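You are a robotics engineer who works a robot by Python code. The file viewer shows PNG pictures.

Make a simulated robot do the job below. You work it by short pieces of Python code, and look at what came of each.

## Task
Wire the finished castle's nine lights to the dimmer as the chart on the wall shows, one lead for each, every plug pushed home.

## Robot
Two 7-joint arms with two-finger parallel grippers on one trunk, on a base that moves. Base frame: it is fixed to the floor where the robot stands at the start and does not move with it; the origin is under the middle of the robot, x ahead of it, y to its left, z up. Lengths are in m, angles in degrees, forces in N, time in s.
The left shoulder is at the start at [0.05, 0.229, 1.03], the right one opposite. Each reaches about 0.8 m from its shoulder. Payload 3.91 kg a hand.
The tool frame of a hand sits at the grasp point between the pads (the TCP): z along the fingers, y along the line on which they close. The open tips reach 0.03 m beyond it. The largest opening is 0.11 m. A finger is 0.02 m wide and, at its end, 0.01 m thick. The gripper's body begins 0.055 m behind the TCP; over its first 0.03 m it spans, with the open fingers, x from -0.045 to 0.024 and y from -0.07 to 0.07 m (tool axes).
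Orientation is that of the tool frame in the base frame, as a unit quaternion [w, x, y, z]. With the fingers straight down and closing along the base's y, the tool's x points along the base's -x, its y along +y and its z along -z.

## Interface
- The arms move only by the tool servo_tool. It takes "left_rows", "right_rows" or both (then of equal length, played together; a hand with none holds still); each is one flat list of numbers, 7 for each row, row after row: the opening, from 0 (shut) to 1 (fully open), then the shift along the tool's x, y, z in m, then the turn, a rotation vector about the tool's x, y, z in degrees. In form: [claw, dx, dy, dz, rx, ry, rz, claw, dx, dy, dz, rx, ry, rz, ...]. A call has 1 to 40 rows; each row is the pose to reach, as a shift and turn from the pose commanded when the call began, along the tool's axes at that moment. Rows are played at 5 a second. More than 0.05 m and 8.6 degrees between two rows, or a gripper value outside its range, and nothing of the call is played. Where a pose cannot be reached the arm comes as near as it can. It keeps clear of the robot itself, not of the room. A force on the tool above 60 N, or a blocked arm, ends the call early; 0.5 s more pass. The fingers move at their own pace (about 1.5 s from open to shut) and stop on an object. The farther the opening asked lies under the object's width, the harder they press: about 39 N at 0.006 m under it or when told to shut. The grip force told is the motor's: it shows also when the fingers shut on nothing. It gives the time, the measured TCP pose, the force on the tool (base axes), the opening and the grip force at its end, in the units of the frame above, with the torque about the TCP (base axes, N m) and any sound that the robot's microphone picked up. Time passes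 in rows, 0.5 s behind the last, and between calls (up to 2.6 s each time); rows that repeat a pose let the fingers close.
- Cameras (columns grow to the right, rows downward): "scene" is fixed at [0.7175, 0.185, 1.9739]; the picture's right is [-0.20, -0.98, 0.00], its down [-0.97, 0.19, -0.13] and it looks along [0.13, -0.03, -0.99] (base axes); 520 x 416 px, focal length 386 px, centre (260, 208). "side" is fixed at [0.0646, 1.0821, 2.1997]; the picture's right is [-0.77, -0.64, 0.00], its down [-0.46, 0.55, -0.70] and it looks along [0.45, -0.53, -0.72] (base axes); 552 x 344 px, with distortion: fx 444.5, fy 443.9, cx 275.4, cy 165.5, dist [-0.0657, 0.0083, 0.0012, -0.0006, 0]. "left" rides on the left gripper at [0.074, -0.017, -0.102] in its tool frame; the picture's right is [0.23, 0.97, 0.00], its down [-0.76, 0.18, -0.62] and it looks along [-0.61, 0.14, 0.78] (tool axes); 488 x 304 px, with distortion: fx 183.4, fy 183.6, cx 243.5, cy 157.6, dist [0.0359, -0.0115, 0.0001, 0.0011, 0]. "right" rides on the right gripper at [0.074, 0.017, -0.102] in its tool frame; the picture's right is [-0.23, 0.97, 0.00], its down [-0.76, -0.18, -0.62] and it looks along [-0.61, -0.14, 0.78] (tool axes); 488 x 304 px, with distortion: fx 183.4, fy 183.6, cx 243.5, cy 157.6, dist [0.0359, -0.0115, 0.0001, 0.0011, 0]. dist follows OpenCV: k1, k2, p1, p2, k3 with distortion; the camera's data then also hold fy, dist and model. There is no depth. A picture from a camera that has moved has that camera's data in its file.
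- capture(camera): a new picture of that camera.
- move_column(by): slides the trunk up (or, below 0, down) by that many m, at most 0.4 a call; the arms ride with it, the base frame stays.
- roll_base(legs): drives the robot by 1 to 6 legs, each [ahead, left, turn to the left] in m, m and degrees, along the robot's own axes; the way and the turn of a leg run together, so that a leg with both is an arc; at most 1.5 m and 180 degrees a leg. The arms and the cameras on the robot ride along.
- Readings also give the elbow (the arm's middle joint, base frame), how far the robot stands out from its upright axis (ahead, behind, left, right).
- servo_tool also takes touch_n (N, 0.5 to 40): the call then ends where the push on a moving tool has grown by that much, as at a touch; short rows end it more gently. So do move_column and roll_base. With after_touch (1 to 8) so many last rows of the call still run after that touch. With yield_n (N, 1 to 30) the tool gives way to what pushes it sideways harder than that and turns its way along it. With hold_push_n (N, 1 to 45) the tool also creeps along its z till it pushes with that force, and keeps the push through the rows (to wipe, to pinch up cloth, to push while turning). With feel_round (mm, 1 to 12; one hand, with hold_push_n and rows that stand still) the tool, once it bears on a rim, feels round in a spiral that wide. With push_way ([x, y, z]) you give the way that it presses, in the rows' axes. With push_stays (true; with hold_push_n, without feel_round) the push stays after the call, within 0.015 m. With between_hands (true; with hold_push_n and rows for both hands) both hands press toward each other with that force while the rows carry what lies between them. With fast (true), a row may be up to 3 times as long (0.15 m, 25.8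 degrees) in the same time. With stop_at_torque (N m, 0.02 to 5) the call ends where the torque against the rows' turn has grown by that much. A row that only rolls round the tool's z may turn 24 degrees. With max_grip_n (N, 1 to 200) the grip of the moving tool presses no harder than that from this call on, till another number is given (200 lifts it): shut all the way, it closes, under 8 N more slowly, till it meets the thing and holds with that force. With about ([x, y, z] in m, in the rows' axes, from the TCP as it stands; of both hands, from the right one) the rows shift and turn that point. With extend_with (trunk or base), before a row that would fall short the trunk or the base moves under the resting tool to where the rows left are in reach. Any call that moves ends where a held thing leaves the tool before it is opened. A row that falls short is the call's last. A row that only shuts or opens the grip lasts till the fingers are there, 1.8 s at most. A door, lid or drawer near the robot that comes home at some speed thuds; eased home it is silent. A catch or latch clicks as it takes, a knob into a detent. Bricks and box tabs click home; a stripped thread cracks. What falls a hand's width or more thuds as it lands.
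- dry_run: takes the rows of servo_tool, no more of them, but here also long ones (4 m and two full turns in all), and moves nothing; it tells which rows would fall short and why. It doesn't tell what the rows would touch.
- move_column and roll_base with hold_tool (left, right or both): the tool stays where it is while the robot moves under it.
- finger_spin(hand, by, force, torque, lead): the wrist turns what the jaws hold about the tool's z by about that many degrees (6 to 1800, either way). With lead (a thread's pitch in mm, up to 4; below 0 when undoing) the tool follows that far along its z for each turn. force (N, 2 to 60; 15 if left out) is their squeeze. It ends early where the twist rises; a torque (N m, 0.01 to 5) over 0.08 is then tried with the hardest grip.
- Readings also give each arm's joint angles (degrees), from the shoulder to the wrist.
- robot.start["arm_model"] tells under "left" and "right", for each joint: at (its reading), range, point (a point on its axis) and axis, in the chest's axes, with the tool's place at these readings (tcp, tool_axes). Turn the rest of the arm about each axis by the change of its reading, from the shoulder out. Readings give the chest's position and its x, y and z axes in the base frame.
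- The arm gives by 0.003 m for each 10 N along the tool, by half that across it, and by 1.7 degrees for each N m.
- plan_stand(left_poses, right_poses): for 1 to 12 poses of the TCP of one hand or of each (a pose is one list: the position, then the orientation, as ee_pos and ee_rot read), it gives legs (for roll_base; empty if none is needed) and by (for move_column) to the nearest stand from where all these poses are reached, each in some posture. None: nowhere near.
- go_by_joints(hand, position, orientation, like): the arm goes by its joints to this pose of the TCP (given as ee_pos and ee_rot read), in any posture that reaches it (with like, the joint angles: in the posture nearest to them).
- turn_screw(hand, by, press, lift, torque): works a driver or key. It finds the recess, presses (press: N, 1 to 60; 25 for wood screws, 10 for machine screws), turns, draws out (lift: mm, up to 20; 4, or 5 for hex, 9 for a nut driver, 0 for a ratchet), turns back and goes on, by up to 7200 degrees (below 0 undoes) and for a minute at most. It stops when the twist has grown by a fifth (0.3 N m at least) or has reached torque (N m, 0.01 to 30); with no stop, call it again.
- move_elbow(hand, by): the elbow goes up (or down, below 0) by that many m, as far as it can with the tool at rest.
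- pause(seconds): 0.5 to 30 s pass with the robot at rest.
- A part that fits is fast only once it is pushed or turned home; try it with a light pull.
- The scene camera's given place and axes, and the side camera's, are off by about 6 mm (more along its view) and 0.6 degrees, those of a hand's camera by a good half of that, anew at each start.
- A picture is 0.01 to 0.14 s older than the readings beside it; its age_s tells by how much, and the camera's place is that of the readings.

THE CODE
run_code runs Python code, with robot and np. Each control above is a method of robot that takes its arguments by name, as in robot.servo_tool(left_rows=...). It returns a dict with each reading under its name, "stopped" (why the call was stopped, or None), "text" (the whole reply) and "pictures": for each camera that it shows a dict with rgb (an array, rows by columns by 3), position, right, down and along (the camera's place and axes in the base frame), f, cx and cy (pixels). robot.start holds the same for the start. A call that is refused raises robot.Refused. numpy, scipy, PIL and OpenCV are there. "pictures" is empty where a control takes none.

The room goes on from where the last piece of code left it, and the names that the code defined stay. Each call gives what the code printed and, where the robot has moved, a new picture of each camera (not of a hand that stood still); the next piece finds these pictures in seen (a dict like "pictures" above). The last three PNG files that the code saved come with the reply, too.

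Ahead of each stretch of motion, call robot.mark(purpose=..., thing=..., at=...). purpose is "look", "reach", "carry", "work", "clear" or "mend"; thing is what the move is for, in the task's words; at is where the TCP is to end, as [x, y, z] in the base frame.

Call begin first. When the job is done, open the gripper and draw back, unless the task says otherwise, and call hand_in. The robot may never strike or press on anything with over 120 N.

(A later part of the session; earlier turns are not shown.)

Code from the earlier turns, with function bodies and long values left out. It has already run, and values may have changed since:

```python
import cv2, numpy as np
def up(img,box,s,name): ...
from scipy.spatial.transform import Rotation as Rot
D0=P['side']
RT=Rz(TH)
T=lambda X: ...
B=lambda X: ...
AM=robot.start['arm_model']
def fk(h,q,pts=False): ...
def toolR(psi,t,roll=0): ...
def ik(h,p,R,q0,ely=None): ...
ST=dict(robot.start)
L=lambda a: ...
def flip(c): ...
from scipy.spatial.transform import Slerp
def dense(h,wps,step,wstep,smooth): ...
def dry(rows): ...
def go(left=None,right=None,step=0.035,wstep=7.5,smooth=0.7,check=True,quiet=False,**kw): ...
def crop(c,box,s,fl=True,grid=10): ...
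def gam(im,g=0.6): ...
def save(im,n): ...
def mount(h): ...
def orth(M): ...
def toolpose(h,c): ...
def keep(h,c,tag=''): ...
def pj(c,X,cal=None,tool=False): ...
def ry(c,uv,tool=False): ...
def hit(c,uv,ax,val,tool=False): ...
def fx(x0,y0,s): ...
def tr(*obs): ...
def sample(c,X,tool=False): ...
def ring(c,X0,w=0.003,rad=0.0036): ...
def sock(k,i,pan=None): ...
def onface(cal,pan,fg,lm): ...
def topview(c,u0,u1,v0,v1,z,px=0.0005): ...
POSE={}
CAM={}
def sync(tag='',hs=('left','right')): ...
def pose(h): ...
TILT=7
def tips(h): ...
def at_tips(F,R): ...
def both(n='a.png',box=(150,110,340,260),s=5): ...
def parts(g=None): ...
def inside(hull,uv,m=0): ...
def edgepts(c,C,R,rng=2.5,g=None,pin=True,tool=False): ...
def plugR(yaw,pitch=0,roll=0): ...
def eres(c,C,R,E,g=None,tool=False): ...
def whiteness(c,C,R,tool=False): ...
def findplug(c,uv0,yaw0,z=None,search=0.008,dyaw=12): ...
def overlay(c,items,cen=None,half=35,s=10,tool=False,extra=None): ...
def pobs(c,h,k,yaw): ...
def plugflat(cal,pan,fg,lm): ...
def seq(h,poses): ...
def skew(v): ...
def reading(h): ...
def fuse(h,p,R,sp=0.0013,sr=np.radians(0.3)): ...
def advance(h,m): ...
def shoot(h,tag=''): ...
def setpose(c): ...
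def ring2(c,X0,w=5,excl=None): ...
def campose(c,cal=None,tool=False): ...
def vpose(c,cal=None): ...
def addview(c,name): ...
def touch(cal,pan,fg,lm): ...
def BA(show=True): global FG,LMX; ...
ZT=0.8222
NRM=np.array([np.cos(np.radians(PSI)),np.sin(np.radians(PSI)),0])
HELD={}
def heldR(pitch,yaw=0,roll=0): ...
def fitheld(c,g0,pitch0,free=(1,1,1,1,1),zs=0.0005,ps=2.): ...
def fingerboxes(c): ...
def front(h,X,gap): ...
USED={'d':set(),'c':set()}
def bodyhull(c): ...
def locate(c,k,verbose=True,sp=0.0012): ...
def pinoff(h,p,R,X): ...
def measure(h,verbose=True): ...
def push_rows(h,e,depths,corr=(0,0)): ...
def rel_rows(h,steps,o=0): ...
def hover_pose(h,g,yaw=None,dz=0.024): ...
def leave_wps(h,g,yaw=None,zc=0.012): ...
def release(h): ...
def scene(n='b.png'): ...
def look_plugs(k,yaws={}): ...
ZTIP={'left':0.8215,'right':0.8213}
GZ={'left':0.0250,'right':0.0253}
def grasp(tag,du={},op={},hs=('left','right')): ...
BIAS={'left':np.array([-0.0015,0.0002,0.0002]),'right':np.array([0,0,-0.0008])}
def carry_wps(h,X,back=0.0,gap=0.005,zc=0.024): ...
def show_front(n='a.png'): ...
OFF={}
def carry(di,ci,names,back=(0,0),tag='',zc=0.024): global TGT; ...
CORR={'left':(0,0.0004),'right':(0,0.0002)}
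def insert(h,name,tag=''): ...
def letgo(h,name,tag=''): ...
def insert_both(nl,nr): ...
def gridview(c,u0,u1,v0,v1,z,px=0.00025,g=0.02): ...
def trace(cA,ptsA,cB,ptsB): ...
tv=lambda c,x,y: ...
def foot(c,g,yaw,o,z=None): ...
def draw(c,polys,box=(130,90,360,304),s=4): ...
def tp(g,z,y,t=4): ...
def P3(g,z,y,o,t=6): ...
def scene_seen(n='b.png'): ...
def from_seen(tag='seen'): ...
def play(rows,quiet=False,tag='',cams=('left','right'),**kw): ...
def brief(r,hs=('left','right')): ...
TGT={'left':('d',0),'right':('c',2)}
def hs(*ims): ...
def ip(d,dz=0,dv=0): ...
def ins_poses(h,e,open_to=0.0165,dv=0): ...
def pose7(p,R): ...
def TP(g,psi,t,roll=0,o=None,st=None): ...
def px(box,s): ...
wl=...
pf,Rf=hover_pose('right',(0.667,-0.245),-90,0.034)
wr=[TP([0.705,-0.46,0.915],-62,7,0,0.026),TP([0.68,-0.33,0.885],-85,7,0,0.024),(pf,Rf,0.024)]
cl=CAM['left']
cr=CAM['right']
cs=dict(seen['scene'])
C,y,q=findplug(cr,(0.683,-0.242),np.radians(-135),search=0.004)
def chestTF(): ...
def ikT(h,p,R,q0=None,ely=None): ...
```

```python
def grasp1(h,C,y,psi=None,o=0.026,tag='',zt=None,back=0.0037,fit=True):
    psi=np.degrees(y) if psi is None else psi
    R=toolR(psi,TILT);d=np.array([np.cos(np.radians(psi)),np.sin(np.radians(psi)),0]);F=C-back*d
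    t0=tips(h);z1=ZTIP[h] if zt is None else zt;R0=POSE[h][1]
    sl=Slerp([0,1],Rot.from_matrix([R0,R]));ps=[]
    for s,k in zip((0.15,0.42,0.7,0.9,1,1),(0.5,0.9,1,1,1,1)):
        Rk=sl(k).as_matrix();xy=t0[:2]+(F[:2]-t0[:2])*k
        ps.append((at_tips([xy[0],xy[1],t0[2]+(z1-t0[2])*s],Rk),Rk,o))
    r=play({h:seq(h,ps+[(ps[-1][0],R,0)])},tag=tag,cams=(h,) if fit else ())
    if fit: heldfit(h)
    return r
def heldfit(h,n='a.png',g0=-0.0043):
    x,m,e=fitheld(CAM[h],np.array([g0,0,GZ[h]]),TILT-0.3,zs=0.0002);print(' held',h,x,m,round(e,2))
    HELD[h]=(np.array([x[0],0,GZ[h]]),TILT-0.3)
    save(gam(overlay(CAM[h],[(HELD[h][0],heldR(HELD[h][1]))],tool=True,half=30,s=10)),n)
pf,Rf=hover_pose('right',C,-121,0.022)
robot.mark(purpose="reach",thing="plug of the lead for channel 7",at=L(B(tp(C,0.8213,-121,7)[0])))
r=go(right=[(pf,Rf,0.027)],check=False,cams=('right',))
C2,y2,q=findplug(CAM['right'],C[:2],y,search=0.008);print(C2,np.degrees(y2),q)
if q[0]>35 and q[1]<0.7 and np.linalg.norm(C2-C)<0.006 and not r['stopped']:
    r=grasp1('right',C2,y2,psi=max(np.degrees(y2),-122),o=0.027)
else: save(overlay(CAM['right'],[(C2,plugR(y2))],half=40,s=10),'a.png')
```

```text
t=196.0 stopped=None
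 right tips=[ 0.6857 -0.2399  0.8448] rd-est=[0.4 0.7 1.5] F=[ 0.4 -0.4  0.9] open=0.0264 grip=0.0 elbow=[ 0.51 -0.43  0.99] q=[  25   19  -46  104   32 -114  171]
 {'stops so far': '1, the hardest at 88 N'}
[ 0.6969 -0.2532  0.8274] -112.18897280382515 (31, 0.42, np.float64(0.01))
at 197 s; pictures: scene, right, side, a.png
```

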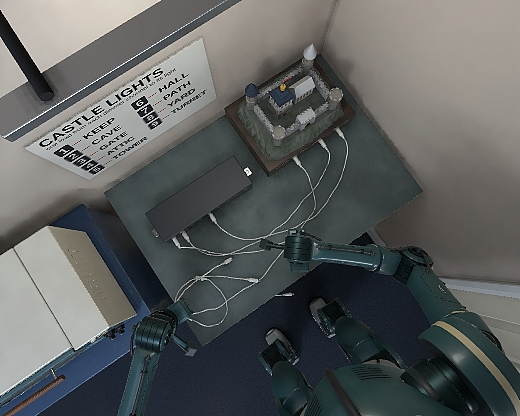

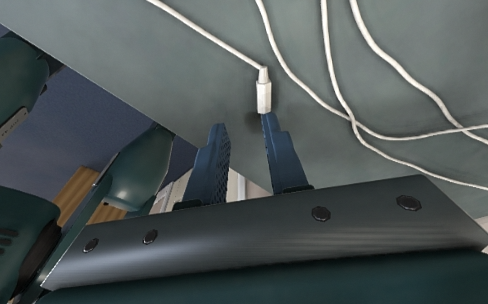

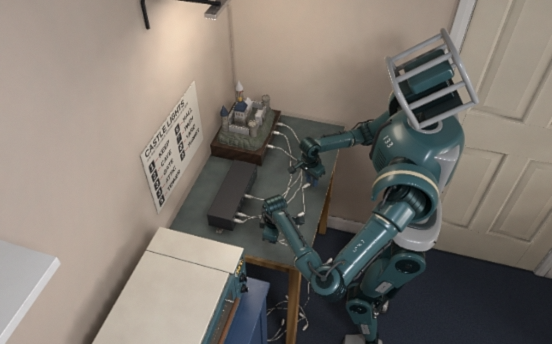

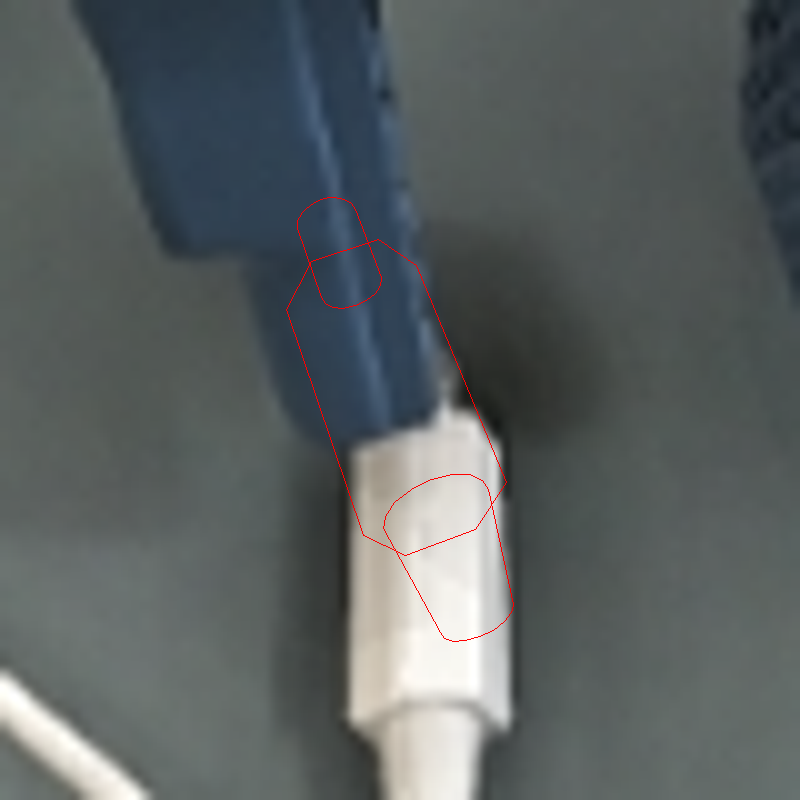

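```python
c1=CAM['right'];from_seen();c2=CAM['right']
for c in(c1,c2):
    X=hit(c,(263.5,97),2,ZT+0.0052);C2,y2,q=findplug(c,X[:2],np.radians(-130),search=0.006);print(X,C2,np.degrees(y2),q,c.get('age_s'))
save(hs(overlay(c2,[(C2,plugR(y2))],half=40,s=8),overlay(c1,[(C2,plugR(y2))],half=40,s=8)),'a.png')
cs=dict(seen['scene']);cs['h']='scene'
save(gridview(cs,0.58,0.95,-0.40,0.2,ZT+0.004,px=0.0005,g=0.05),'b.png')
```

```text
[ 0.7075 -0.2382  0.8274] [ 0.7053 -0.2387  0.8274] -128.84805798997473 (83, 0.32, np.float64(-0.18)) 0.041
[ 0.7075 -0.2382  0.8274] [ 0.7074 -0.2382  0.8274] -128.4963460769687 (77, 0.26, np.float64(-0.69)) 0.038
at 197 s; pictures: a.png, b.png
```

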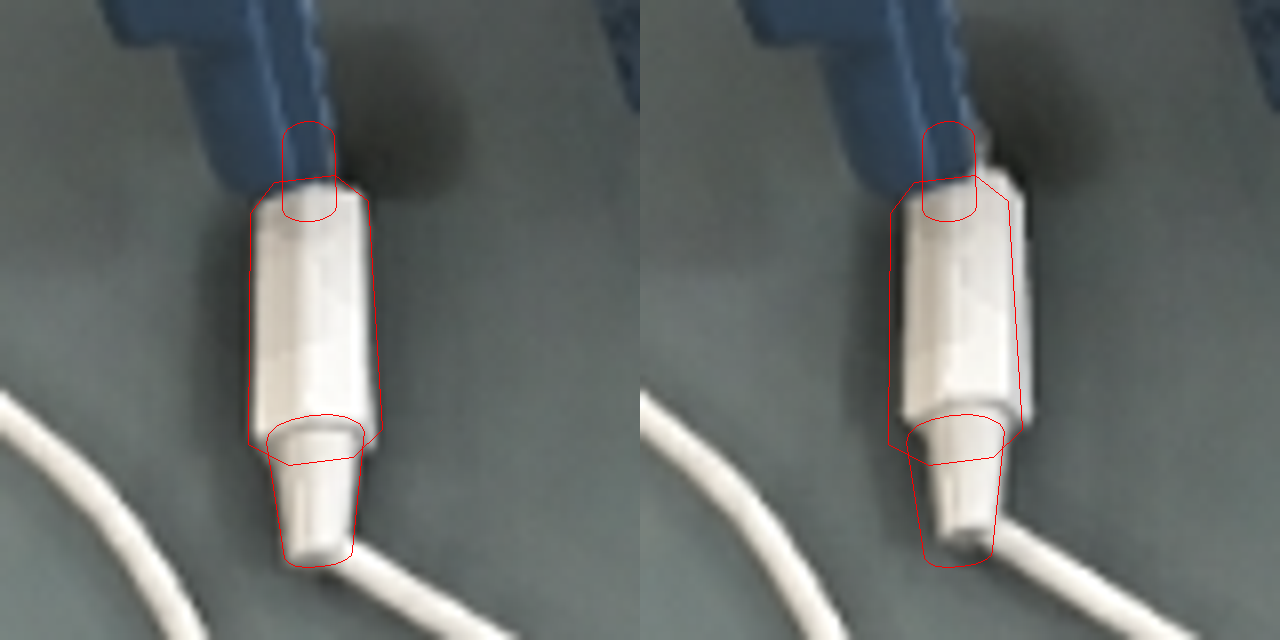

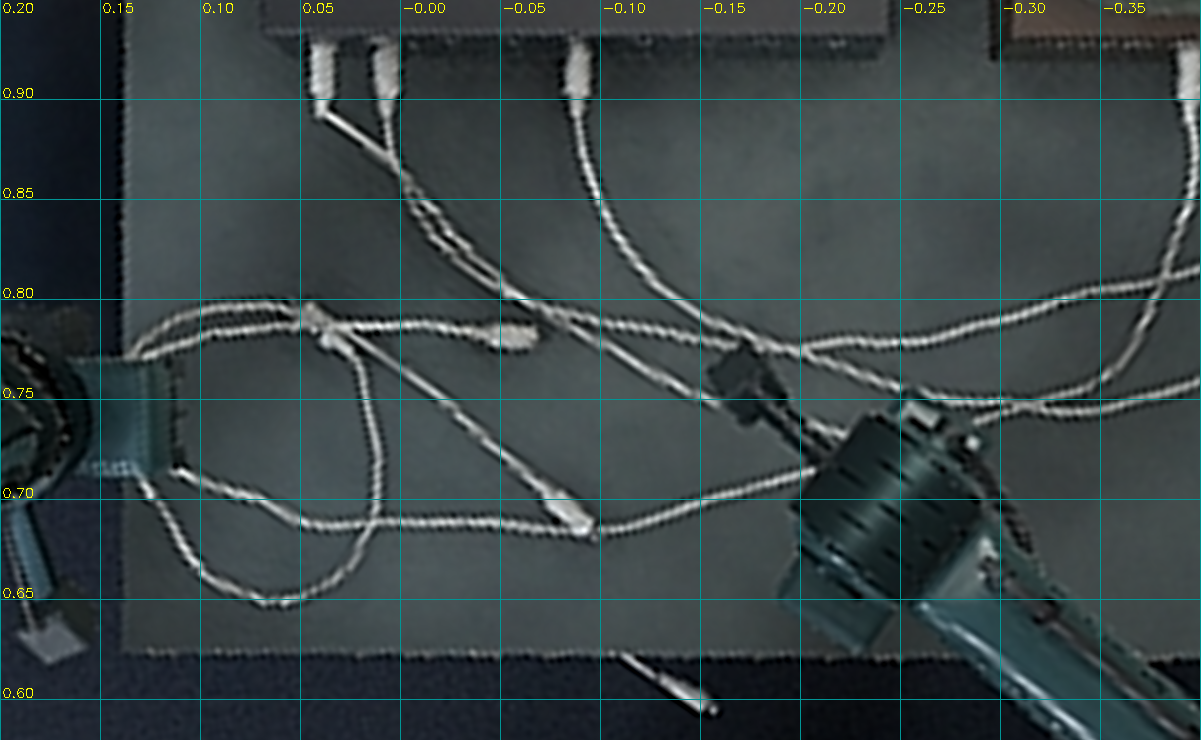

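```python
import time
from scipy import ndimage as ndi
def quickplug(c,uv,yaw0,rad=0.04,z=None,px_=0.0006,dbg=False):
    z=ZT+0.0052 if z is None else z
    im=topview(c,uv[0]-rad,uv[0]+rad,uv[1]-rad,uv[1]+rad,z,px_).astype(float)
    w=im.min(2);bg=np.median(w);m=w>bg+0.45*(np.percentile(w,99.3)-bg)
    dt=ndi.distance_transform_edt(m)*px_;core=dt>0.0036
    lab,n=ndi.label(core);best=None
    for k in range(1,n+1):
        ii,jj=np.nonzero(lab==k)
        if len(ii)<25:continue
        P=np.column_stack([uv[0]+rad-ii*px_,uv[1]+rad-jj*px_]);m0=P.mean(0)
        s=np.linalg.norm(m0-uv[:2])-0.00002*min(len(ii),250)
        if best is None or s<best[0]:best=(s,m0,P)
    if best is None:return None
    _,m0,P=best;e,V=np.linalg.eigh(np.cov(P.T));d=V[:,1]
    if d@[np.cos(yaw0),np.sin(yaw0)]<0:d=-d
    y=np.arctan2(d[1],d[0]);y=yaw0+(y-yaw0+np.pi)%(2*np.pi)-np.pi
    return np.array([*(m0+0.001*d),z]),y,len(P)
for c in(c1,c2,cr):
    t0=time.time();a=quickplug(c,np.array([0.70,-0.24]),np.radians(-130));t1=time.time()
    b=findplug(c,a[0][:2],a[1],search=0);print(a[0],np.degrees(a[1]),a[2],round(t1-t0,3),b[0],np.degrees(b[1]),b[2],round(time.time()-t1,3))
print([k for k in c2.keys()])
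```

```text
[ 0.705  -0.2375  0.8274] -136.71302274445253 120 0.018 [ 0.7053 -0.2387  0.8274] -128.82923696925837 (84, 0.34, np.float64(-0.18)) 0.238
[ 0.7073 -0.2382  0.8274] -129.93506771890523 128 0.008 [ 0.7074 -0.2382  0.8274] -128.44926062510578 (78, 0.27, np.float64(-0.71)) 0.208
[ 0.6847 -0.2426  0.8274] -130.86648266802635 134 0.008 [ 0.6836 -0.2436  0.8274] -132.118933467122 (77, 0.44, np.float64(0.04)) 0.187
['position', 'right', 'down', 'along', 'f', 'cx', 'cy', 'fy', 'dist', 'model', 'age_s', 'rgb', 'h', 'p', 'R', 'tag', 'open', 'pp', 'Rp', 'pr', 'Rr', 'Rc']
at 197 s; pictures: none, as the robot has not moved
```

```python
def scoop(h,C,psi,sw,o=0.034,o2=0.022,back=0.0037,zt=None,zs=0.0036,tag='',fit=True):
    """sw: signed sweep along n (n = 90 deg left of plug direction)"""
    R=toolR(psi,TILT);a=np.radians(psi);d=np.array([np.cos(a),np.sin(a),0]);n=np.array([-d[1],d[0],0])
    z1=ZTIP[h] if zt is None else zt;t0=tips(h);F=C-back*d;F[2]=z1
    w=lambda F,dz,o:(at_tips(F+[0,0,dz],R),R,o)
    dz=t0[2]-z1;Fm=F+(np.r_[t0[:2],z1]-F)*0.3
    ps=[w(Fm,dz*0.95,o),w(F,dz*0.6,o),w(F,zs+0.004,o),w(F,zs+0.001,o)]
    if sw:
        ps+=[w(F+n*sw*0.3,zs+0.001,o),w(F+n*sw*0.7,zs+0.001,(o+o2)/2),w(F+n*sw,zs,o2)];F=F+n*sw
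        ps+=[w(F,0.001,o2),w(F,0,o2),w(F,0,0)]
    else: ps+=[w(F,0.0005,o),w(F,0,o),w(F,0,0)]
    r=play({h:seq(h,ps)},tag=tag,cams=(h,) if fit else ())
    if fit:heldfit(h)
    return r
print(ikT('right',*tp((0.695,-0.215),0.8213,-118,7)))
robot.mark(purpose="reach",thing="plug of the lead for channel 7",at=L(B(tp((0.695,-0.218),0.8213,-118,7)[0])))
c=shoot('right');setpose(c)
a=quickplug(c,np.array([0.715,-0.237]),np.radians(-128),rad=0.035);print(a[0],np.degrees(a[1]),a[2])
if a and 70<a[2]<190 and -142<np.degrees(a[1])<-85 and a[0][0]<0.74:
    ps=max(np.degrees(a[1]),-118)
    r=scoop('right',a[0]+[0.002,0,0],ps,-0.032)
else: save(gridview(c,0.66,0.78,-0.30,-0.16,ZT+0.005,px=0.0002,g=0.02),'a.png')
```

```text
(array([  26.,   16.,  -50.,   97.,   29., -109.,  168.]), np.float64(0.0), np.float64(0.0), array([ 0.51, -0.41,  0.99]))
[ 0.7098 -0.2378  0.8274] -132.16367430115966 165
t=201.4 stopped=None
 right tips=[ 0.6848 -0.2195  0.8217] rd-est=[-1.5 -0.2  1.2] F=[-0.6  0.4  0.3] open=0.0043 grip=39.0 elbow=[ 0.51 -0.42  0.99] q=[  25   17  -49   99   30 -110  169]
 {'stops so far': '1, the hardest at 88 N'}
 held right [-0.0086 -0.0001  0.0253  6.46   -0.1289  3.6642  0.0271] 1 0.11
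at 202 s; pictures: scene, right, side, a.png
```

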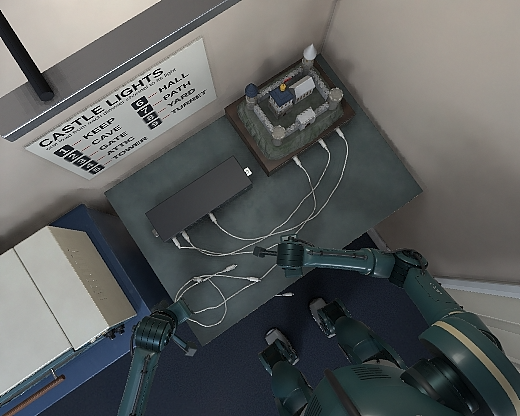

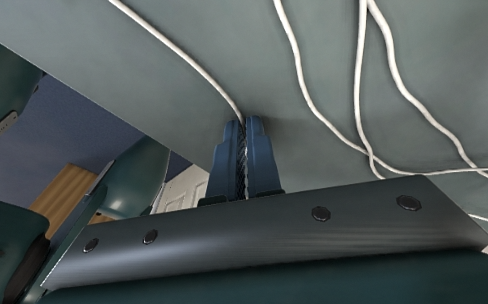

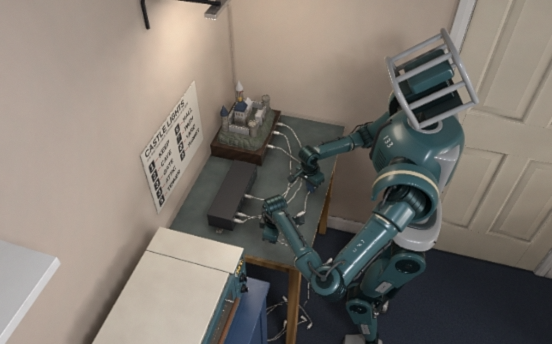

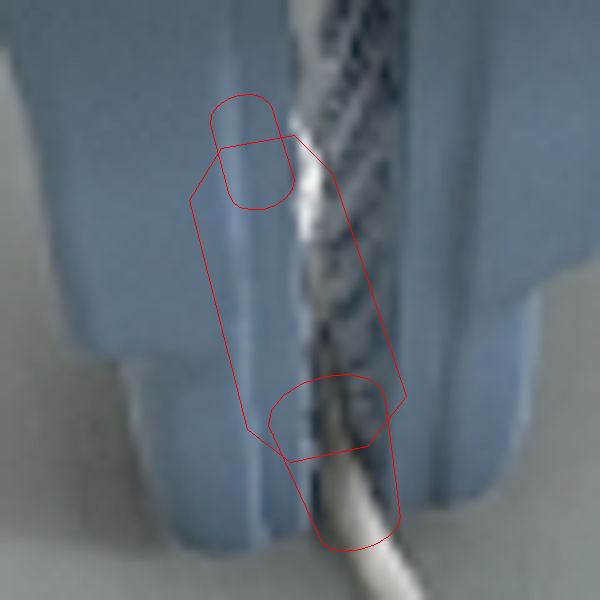

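```python
from_seen();c=CAM['right'];cd=D0|{'rgb':seen['side']['rgb']}
save(gam(crop(c,(215,100,275,190),10,False)),'a.png')
uv=pj(cd,tips('right'))[0];print(uv);x0,y0=int(uv[0])-25,int(uv[1])-25
up(cd['rgb'],(x0,y0,x0+50,y0+50),16,'b.png')
R=POSE['right'][1]
for x in(0.01,0,-0.01,-0.02,-0.03,-0.04):print(x,np.round((pj(c,[x,0,0.0253+x*-0.12],tool=True)[0]-[215,100]+.5)*10))
```

```text
[310.4541 190.4472]
0.01 [271. 213.]
0 [302. 323.]
-0.01 [331. 423.]
-0.02 [357. 513.]
-0.03 [381. 595.]
-0.04 [403. 670.]
at 202 s; pictures: a.png, b.png
```

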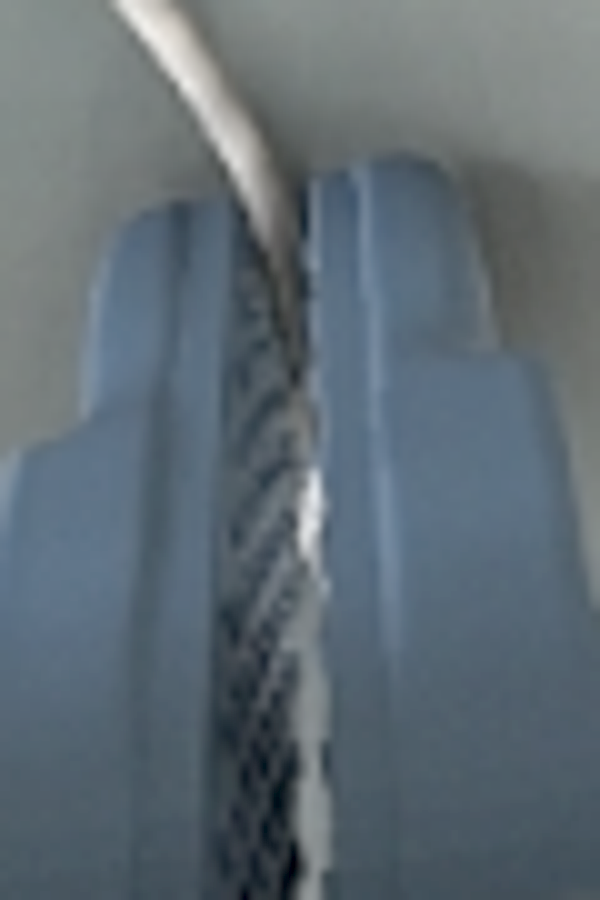

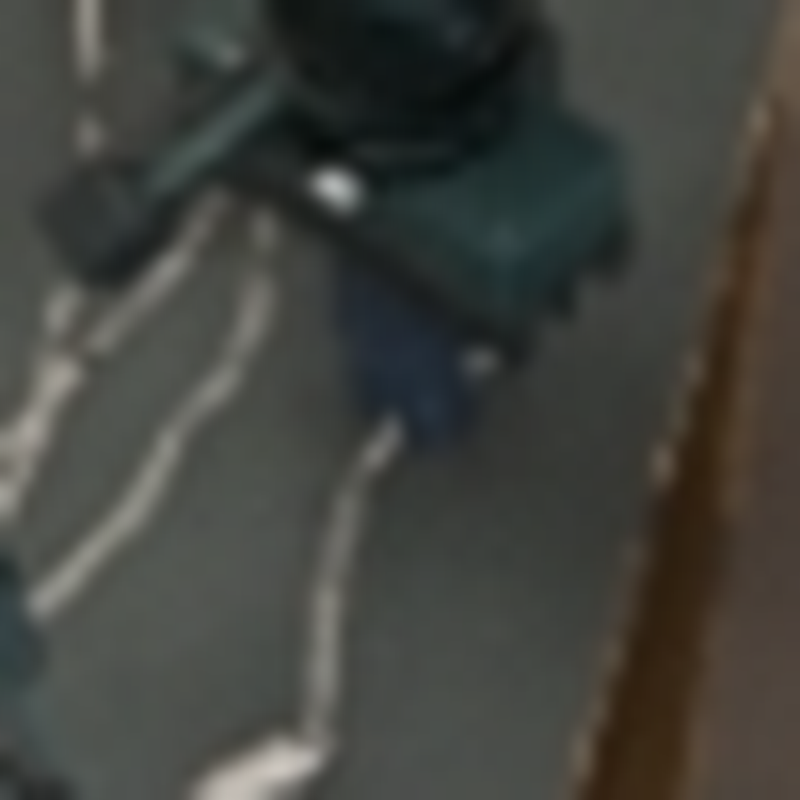

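```python
def regrip(h,ahead,o=0.028,psilim=(-120,180),zt=None):
    p,R=POSE[h];d=-R[:,0].copy();d[2]=0;d/=np.linalg.norm(d);y0=np.arctan2(d[1],d[0]);z1=ZTIP[h] if zt is None else zt
    r=play({h:seq(h,[(p+[0,0,0.0007],R,o)]*2)},cams=(h,),quiet=True)
    C0=tips(h)+d*ahead;C0[2]=z1+0.006
    a=quickplug(CAM[h],C0,y0,rad=0.025,z=z1+0.006);print(C0,a and (a[0],np.degrees(a[1]),a[2]))
    if a is None or not(60<a[2]<200) or abs(a[1]-y0)>0.6:
        save(gam(crop(CAM[h],(195,90,295,200),8,False)),'a.png');return None
    psi=float(np.clip(np.degrees(y0+(a[1]-y0)*0.7),*psilim));R2=toolR(psi,TILT);d2=np.array([np.cos(np.radians(psi)),np.sin(np.radians(psi)),0])
    F=a[0]-0.0037*d2;F[2]=z1;t0=tips(h);sl=Slerp([0,1],Rot.from_matrix([R,R2]))
    ps=[(at_tips(t0+(F-t0)*s+[0,0,0.0007*(s<1)],sl(s).as_matrix()),sl(s).as_matrix(),o) for s in(0.45,0.9,1)]
    r=play({h:seq(h,ps+[(ps[-1][0],R2,0)])},cams=(h,));heldfit(h);return r
robot.mark(purpose="mend",thing="plug of the lead for channel 7, gripped by its body",at=L(B(POSE['right'][0]+[-0.01,-0.02,0])))
r=regrip('right',0.027,psilim=(-118,0))
```

```text
[ 0.672  -0.2432  0.8273] None
at 206 s; pictures: scene, right, side, a.png
```

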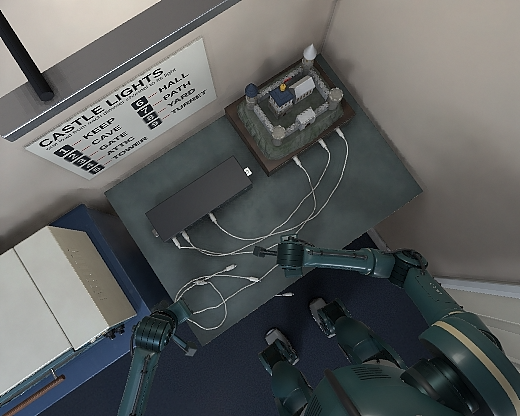

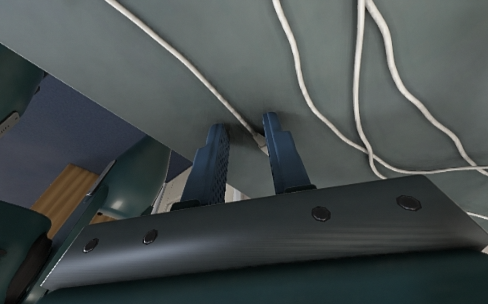

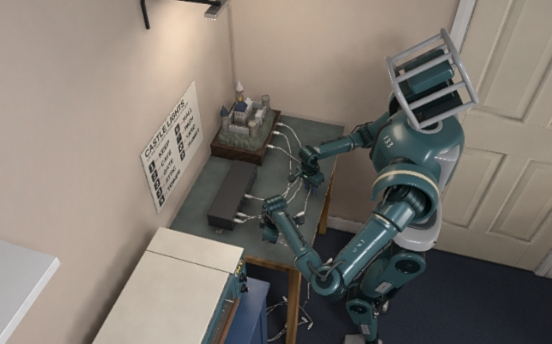

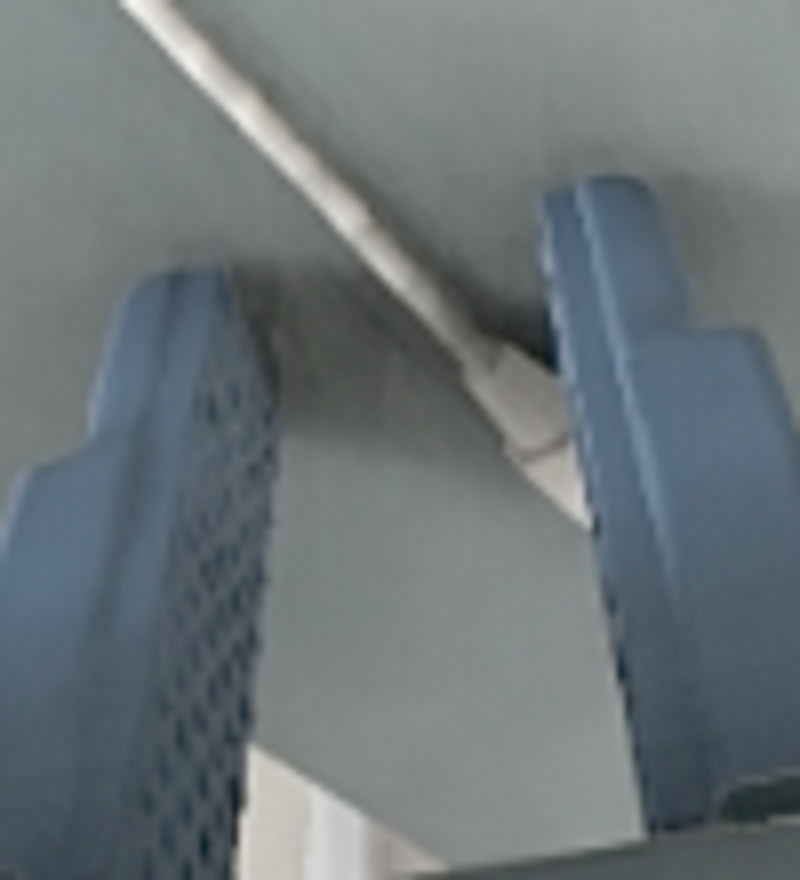

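```python
c1=CAM['right'];from_seen();c2=CAM['right']
a=px((195,90),8)
for q in[(490,358),(545,440),(140,5),(340,215)]:print(hit(c1,a(*q),2,ZT+0.0055))
ims=[gridview(c,0.65,0.73,-0.27,-0.18,ZT+0.0055,px=0.00015,g=0.01) for c in(c1,c2)]
save(gam(hs(*ims)),'a.png');print(tips('right'))
```

```text
[ 0.6895 -0.2259  0.8277]
[ 0.6871 -0.2377  0.8277]
[ 0.691  -0.1808  0.8277]
[ 0.6897 -0.2049  0.8277]
[ 0.6847 -0.2194  0.8226]
at 206 s; pictures: a.png
```

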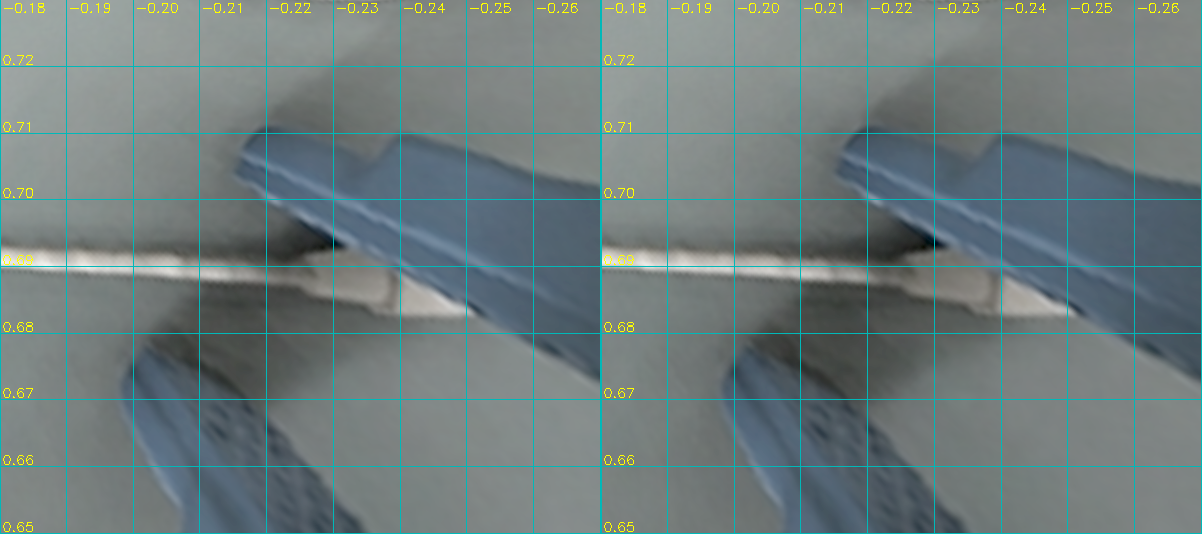

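```python
z=0.8224
ps=[P3((0.6875,-0.2205),z,-111,0.028,7),P3((0.690,-0.225),z,-103,0.028,7),P3((0.6915,-0.233),z,-96,0.028,7),P3((0.6915,-0.2415),z,-90,0.028,7),P3((0.6915,-0.2441),0.8213,-90,0.028,7),P3((0.6915,-0.2441),0.8213,-90,0,7)]
robot.mark(purpose="mend",thing="plug of the lead for channel 7, gripped by its body",at=L(B(ps[-1][0])))
r=play({'right':seq('right',ps)},cams=('right',));heldfit('right')
```

```text
t=208.8 stopped=None
 right tips=[ 0.6914 -0.2441  0.8215] rd-est=[-0.3  0.2  1.2] F=[0.4 0.2 0.2] open=0.0102 grip=38.3 elbow=[ 0.51 -0.46  1.01] q=[  29   24  -55  102   34 -105  145]
 {'stops so far': '1, the hardest at 88 N'}
 held right [-0.0059 -0.0001  0.0253  7.2594 -0.6728  7.0789 -0.5392] 27 0.19
at 210 s; pictures: scene, right, side, a.png
```

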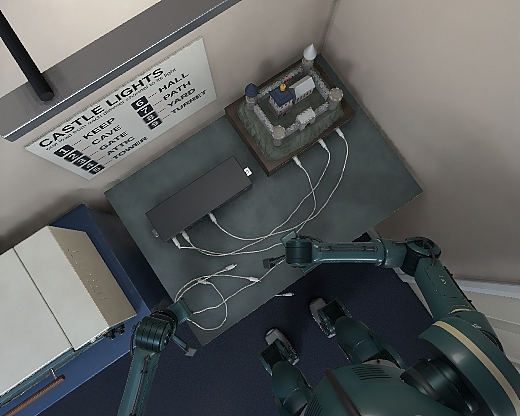

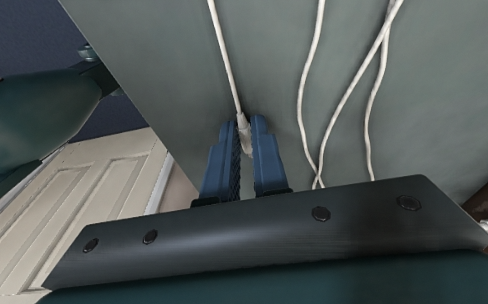

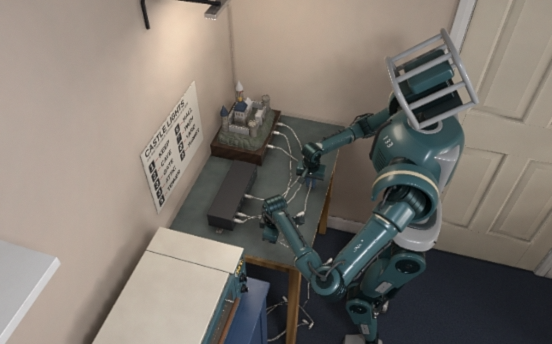

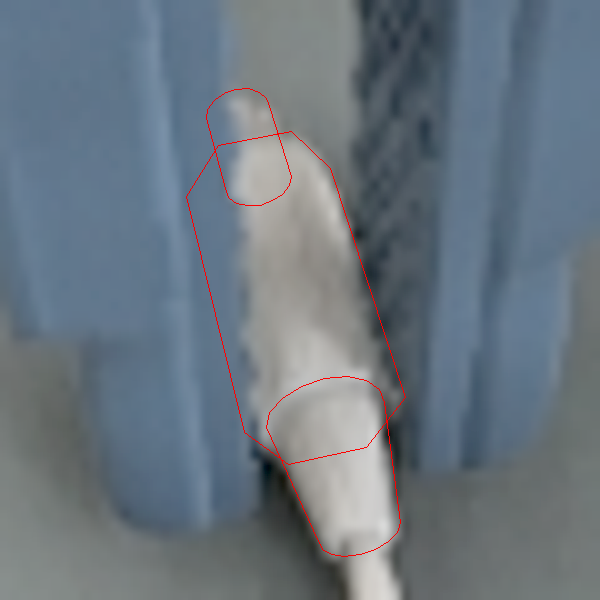

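```python
def sview(n='a.png',box=(0.58,0.95,-0.40,0.2),px_=0.0005):
    cs=dict(seen['scene']);cs['h']='scene';save(gridview(cs,*box,ZT+0.004,px=px_,g=0.05),n);return cs
cs=sview()
pf,Rf=front('right',sock('d',6),0.005);print(pf,ikT('right',pf,Rf))
for g in[(0.70,-0.215,0.95),(0.80,-0.18,0.95)]:print(ikT('right',*tp(g,g[2],-50,7)))
```

```text
[ 0.8862 -0.1515  0.8846] (array([ 58.,   3., -64.,  52.,  46., -82.,  43.]), np.float64(0.0), np.float64(0.0), array([ 0.63, -0.34,  1.1 ]))
(array([  49.,   26.,  -63.,  115.,   52., -113.,  122.]), np.float64(0.0), np.float64(0.0), array([ 0.59, -0.47,  1.08]))
(array([  54.,   13.,  -58.,   88.,   45., -110.,  107.]), np.float64(0.0), np.float64(0.0), array([ 0.62, -0.4 ,  1.09]))
at 210 s; pictures: a.png
```

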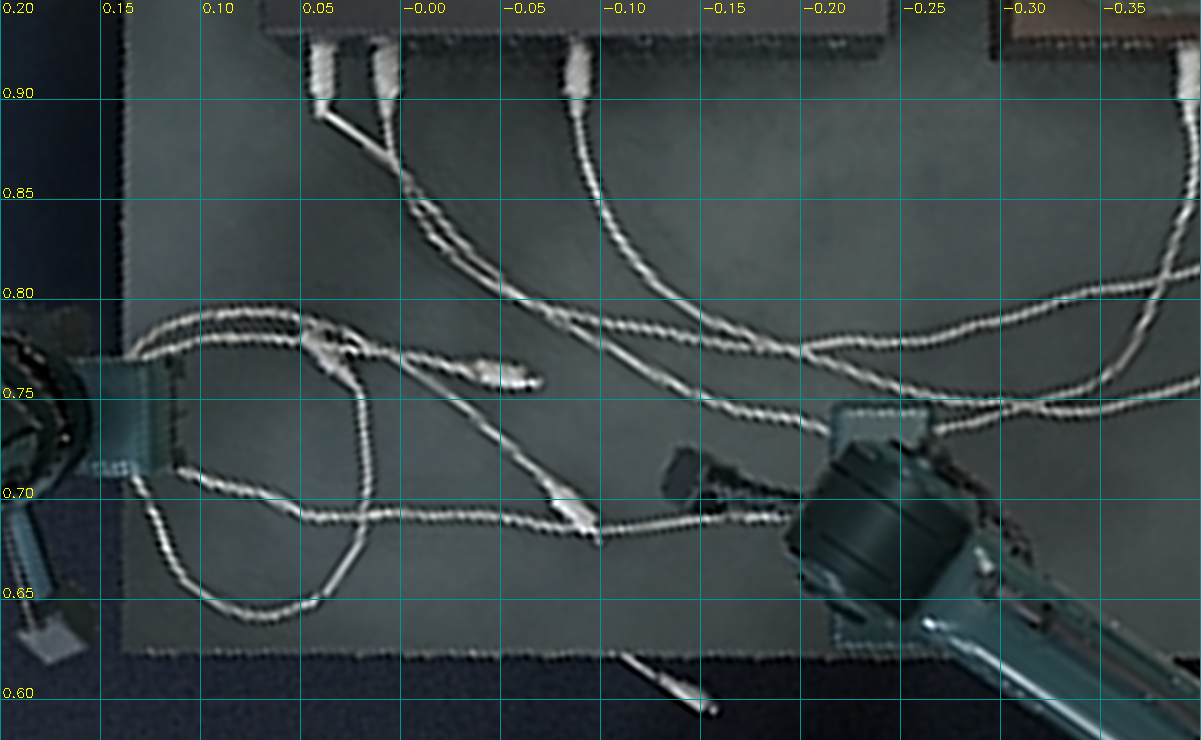

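```python
def show1(h,n='a.png'):
    c=CAM[h];k,i=TGT[h]
    x,m,e=fitheld(c,*HELD[h],zs=0.0002);print(' held',h,x,m,round(e,2))
    p,R,_=locate(c,k);e,d=pinoff(h,p,R,sock(k,i));print(' pin-socket mm',np.round(e*1000,1));OFF[h]=e
    a=np.radians(np.arange(0,360,15));rg=[pj(c,(np.array([sock(k,j)+[0,0.0036*np.cos(b),0.0036*np.sin(b)] for b in a])-p)@R,tool=True) for j in range(9)]
    save(gam(overlay(c,[(HELD[h][0],heldR(HELD[h][1]))],tool=True,half=60,s=7,extra=rg,cen=pj(c,HELD[h][0]+[-0.008,0,0],tool=True)[0])),n)
def final_wps(h,k,i,zc=0.02):
    pf,Rf=front(h,sock(k,i),0.005);pf=pf+BIAS[h]
    return [(pf-NRM*0.018+[0,0,zc*0.6],Rf,0),(pf-NRM*0.005,Rf,0,0.014),(pf,Rf,0,0.008)]
TGT={'right':('d',6)};OFF.clear()
wr=[TP([0.695,-0.243,0.86],-88,7,0,0,0.02),TP([0.73,-0.245,0.945],-72,9,0,0),TP([0.80,-0.225,0.95],-45,8,0,0),TP([0.855,-0.17,0.90],-12,7,0,0)]+final_wps('right','d',6)
robot.mark(purpose="carry",thing="plug to dimmer channel 7",at=L(B(wr[-1][0])))
r=go(right=wr,cams=('right',));show1('right')
```

```text
t=215.4 stopped=None
 right tips=[ 0.8897 -0.1515  0.8534] rd-est=[ 0.1 -0.1 -1.9] F=[ 0.   1.1 -0.6] open=0.0102 grip=39.1 elbow=[ 0.65 -0.35  1.13] q=[ 64   4 -78  51  59 -77  46]
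 {'stops so far': '1, the hardest at 88 N'}
 held right [-0.006  -0.0002  0.0253  7.1995 -0.975   7.4049 -0.6051] 21 0.18
right sockets [(3, 0.92), (4, 0.93), (6, 0.96), (9, 0.95)] res [ 0.1  0.2 -0.1 -0.1 -0.  -0.1  0.  -0. ] dp [ 0.9 -1.  -1.2] dr [ 0.05  0.   -0.04] sd [0.2 0.2 0.2]
 pin-socket mm [-4.4 -0.9 -3. ]
at 217 s; pictures: scene, right, side, a.png
```

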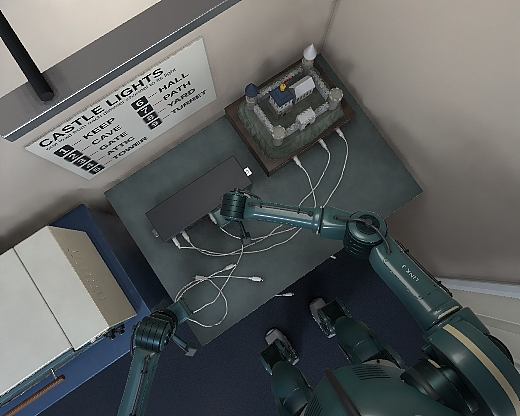

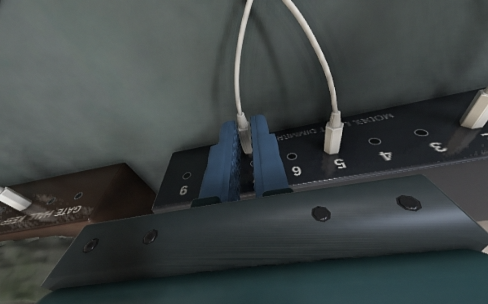

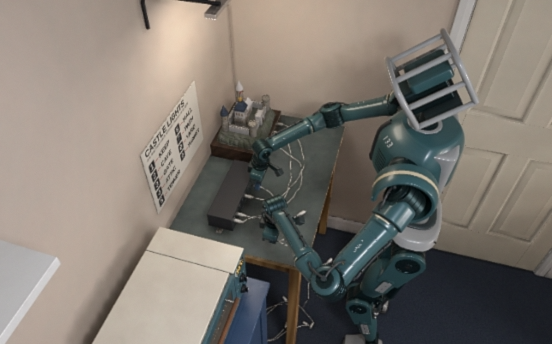

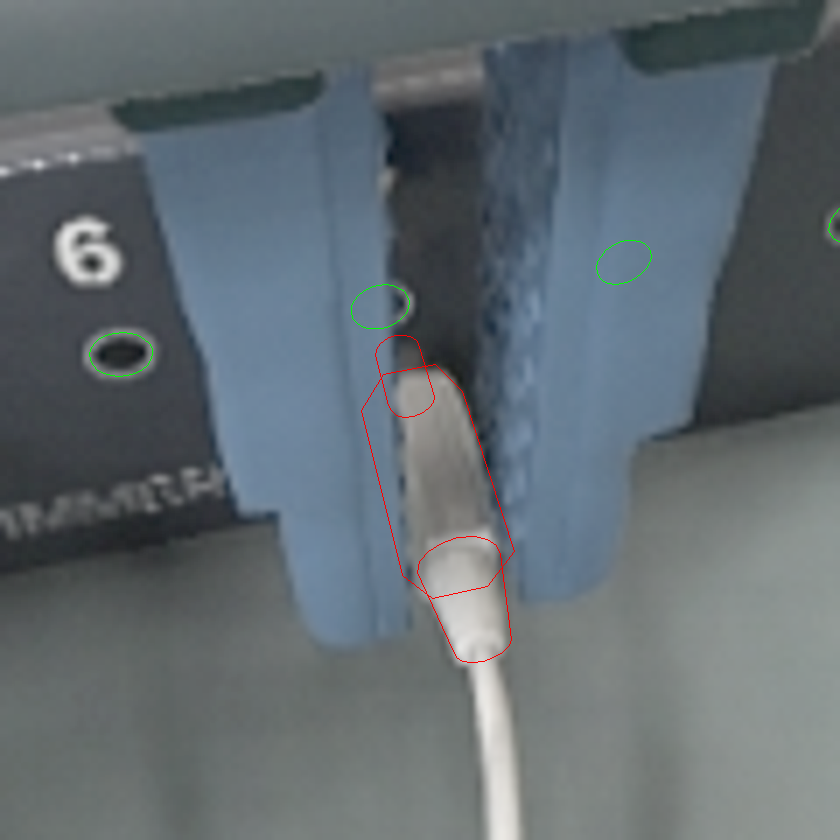

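```python
def insert(h,name,tag=''):
    k,i=TGT[h];e=measure(h,False) if h not in OFF else OFF.pop(h)
    assert abs(e[1])<0.005 and abs(e[2])<0.005 and -0.011<e[0]<-0.001,e
    robot.mark(purpose="work",thing="plug into "+name,at=L(B(front(h,sock(k,i),-0.009)[0])))
    dep=([min(e[0]+0.001,-0.003)] if np.hypot(e[1],e[2])>0.0018 or e[0]<-0.0065 else [])+[-0.0025,0.0,0.0025,0.0055,0.0085,0.0115,0.014,0.0155]
    M=push_rows(h,e,dep,CORR[h])
    r=play({h:M},tag=tag,cams=(h,),touch_n=21);e=measure(h,False);print('  depth/offset mm',np.round(e*1000,1),'n',len(CAM[h]['sobs']))
    ok='snap' in str(r.get('heard',''))
    if ok:USED[k].add(i)
    return ok,r
def letgo(h,name,tag=''):
    F=-T(ST[h+'_ft_force'])[0];b=float(np.clip(F*0.00041,0,0.008))
    M=rel_rows(h,[[-b*0.55,0,0],[-b,0,0],[-b,0,0]]);M[2,0]=0.018/0.11
    robot.mark(purpose="clear",thing="plug in "+name,at=L(B(POSE[h][0]-NRM*b)))
    return play({h:M},tag=tag,cams=())
ok,r=insert('right','dimmer channel 7')
if ok:letgo('right','dimmer channel 7')
```

```text
t=219.8 stopped=None
 right tips=[ 0.9095 -0.1507  0.8565] rd-est=[-6.7 -1.5 -0.8] F=[-16.8  -1.6   3.8] open=0.0102 grip=39.4 elbow=[ 0.65 -0.33  1.13] q=[ 65   0 -76  42  60 -77  42]
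 {'heard': 'snap', 'stops so far': '1, the hardest at 88 N'}
  depth/offset mm [8.8 0.2 0.7] n 4
t=221.8 stopped=None
 right tips=[ 0.9027 -0.1506  0.8564] rd-est=[ 0.2  0.3 -0. ] F=[-0.3  0.8 -0.1] open=0.0185 grip=0.1 elbow=[ 0.65 -0.34  1.13] q=[ 65   2 -76  45  60 -76  43]
 {'stops so far': '1, the hardest at 88 N'}
at 222 s; pictures: scene, right, side
```

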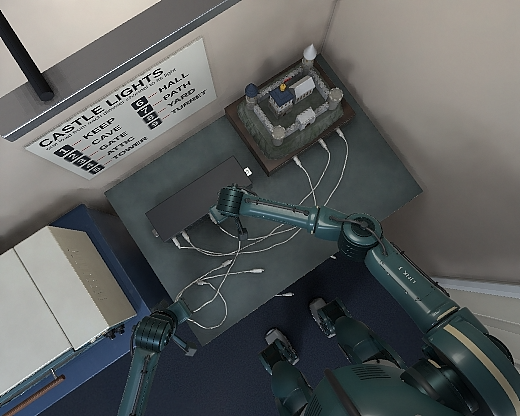

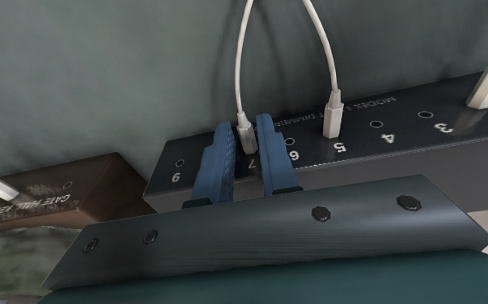

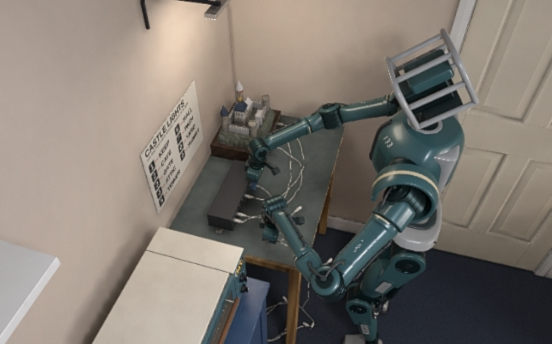

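```python
cs=sview()
for g in[(0.715,-0.115),(0.77,-0.055)]:
  for ps in(-115,-90):print(g,ps,ikT('right',*tp(g,0.8213,ps,7),q0=np.array([29,24,-55,102,34,-105,145.])))
```

```text
(0.715, -0.115) -115 (array([  33.,    0.,  -55.,   81.,   26., -107.,  169.]), np.float64(0.0), np.float64(0.0), array([ 0.55, -0.33,  1.01]))
(0.715, -0.115) -90 (array([  36.,    3.,  -61.,   83.,   29., -104.,  149.]), np.float64(0.0), np.float64(0.0), array([ 0.56, -0.34,  1.01]))
(0.77, -0.055) -115 (array([ 44., -13., -55.,  53.,  27., -97., 166.]), np.float64(0.0), np.float64(0.0), array([ 0.58, -0.26,  1.05]))
(0.77, -0.055) -90 (array([ 45., -11., -60.,  56.,  29., -96., 144.]), np.float64(0.0), np.float64(0.0), array([ 0.59, -0.27,  1.05]))
at 222 s; pictures: a.png
```

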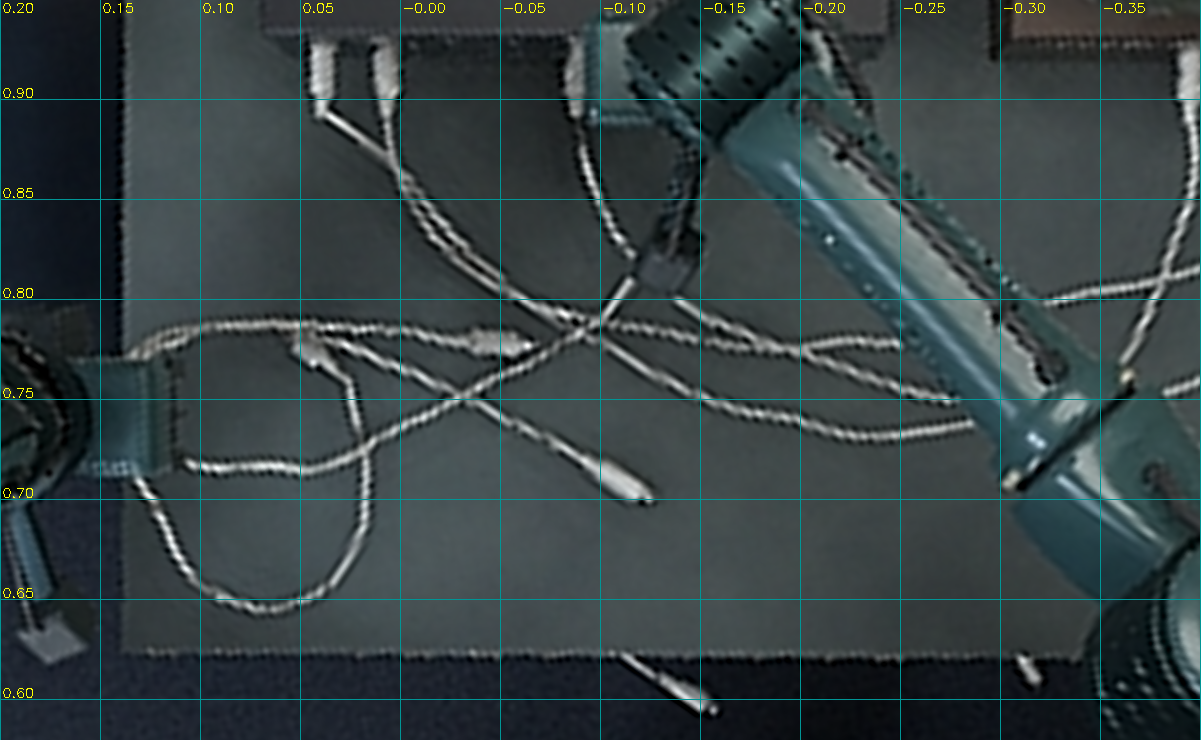

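```python
p0,R0=POSE['right'];g=(0.711,-0.110)
pf,Rf=hover_pose('right',g,-110,0.026)
wr=[(p0+[-0.003,0,0.022],R0,None,0.014),(p0+[-0.03,-0.003,0.035],toolR(-15,7),0.026),TP([0.76,-0.12,0.885],-80,7,0,0.03),(pf,Rf,0.03,0.02)]
robot.mark(purpose="reach",thing="plug of the lead for channel 4",at=L(B(tp(g,0.8213,-110,7)[0])))
r=go(right=wr,cams=('right',))
a=quickplug(CAM['right'],np.array(g),np.radians(-115),rad=0.045);print(a and (a[0],np.degrees(a[1]),a[2]))
save(gam(gridview(CAM['right'],0.65,0.79,-0.17,-0.02,ZT+0.005,px=0.0002,g=0.02)),'b.png')
if a and 70<a[2]<190 and -126<np.degrees(a[1])<-80 and a[0][0]<0.728 and np.linalg.norm(a[0][:2]-g)<0.03:
    r=scoop('right',a[0],max(np.degrees(a[1]),-115),0,o=0.03)
```

```text
t=227.9 stopped=None
 right tips=[ 0.7123 -0.1064  0.8485] rd-est=[ 0.1 -0.9  0.7] F=[ 0.3  0.3 -0.5] open=0.0296 grip=0.1 elbow=[ 0.58 -0.34  1.03] q=[  41    3  -63   83   37 -107  173]
 {'stops so far': '1, the hardest at 88 N'}
(array([ 0.6982, -0.1506,  0.8274]), np.float64(-161.74201686188846), 361)
at 229 s; pictures: scene, right, side, b.png
```

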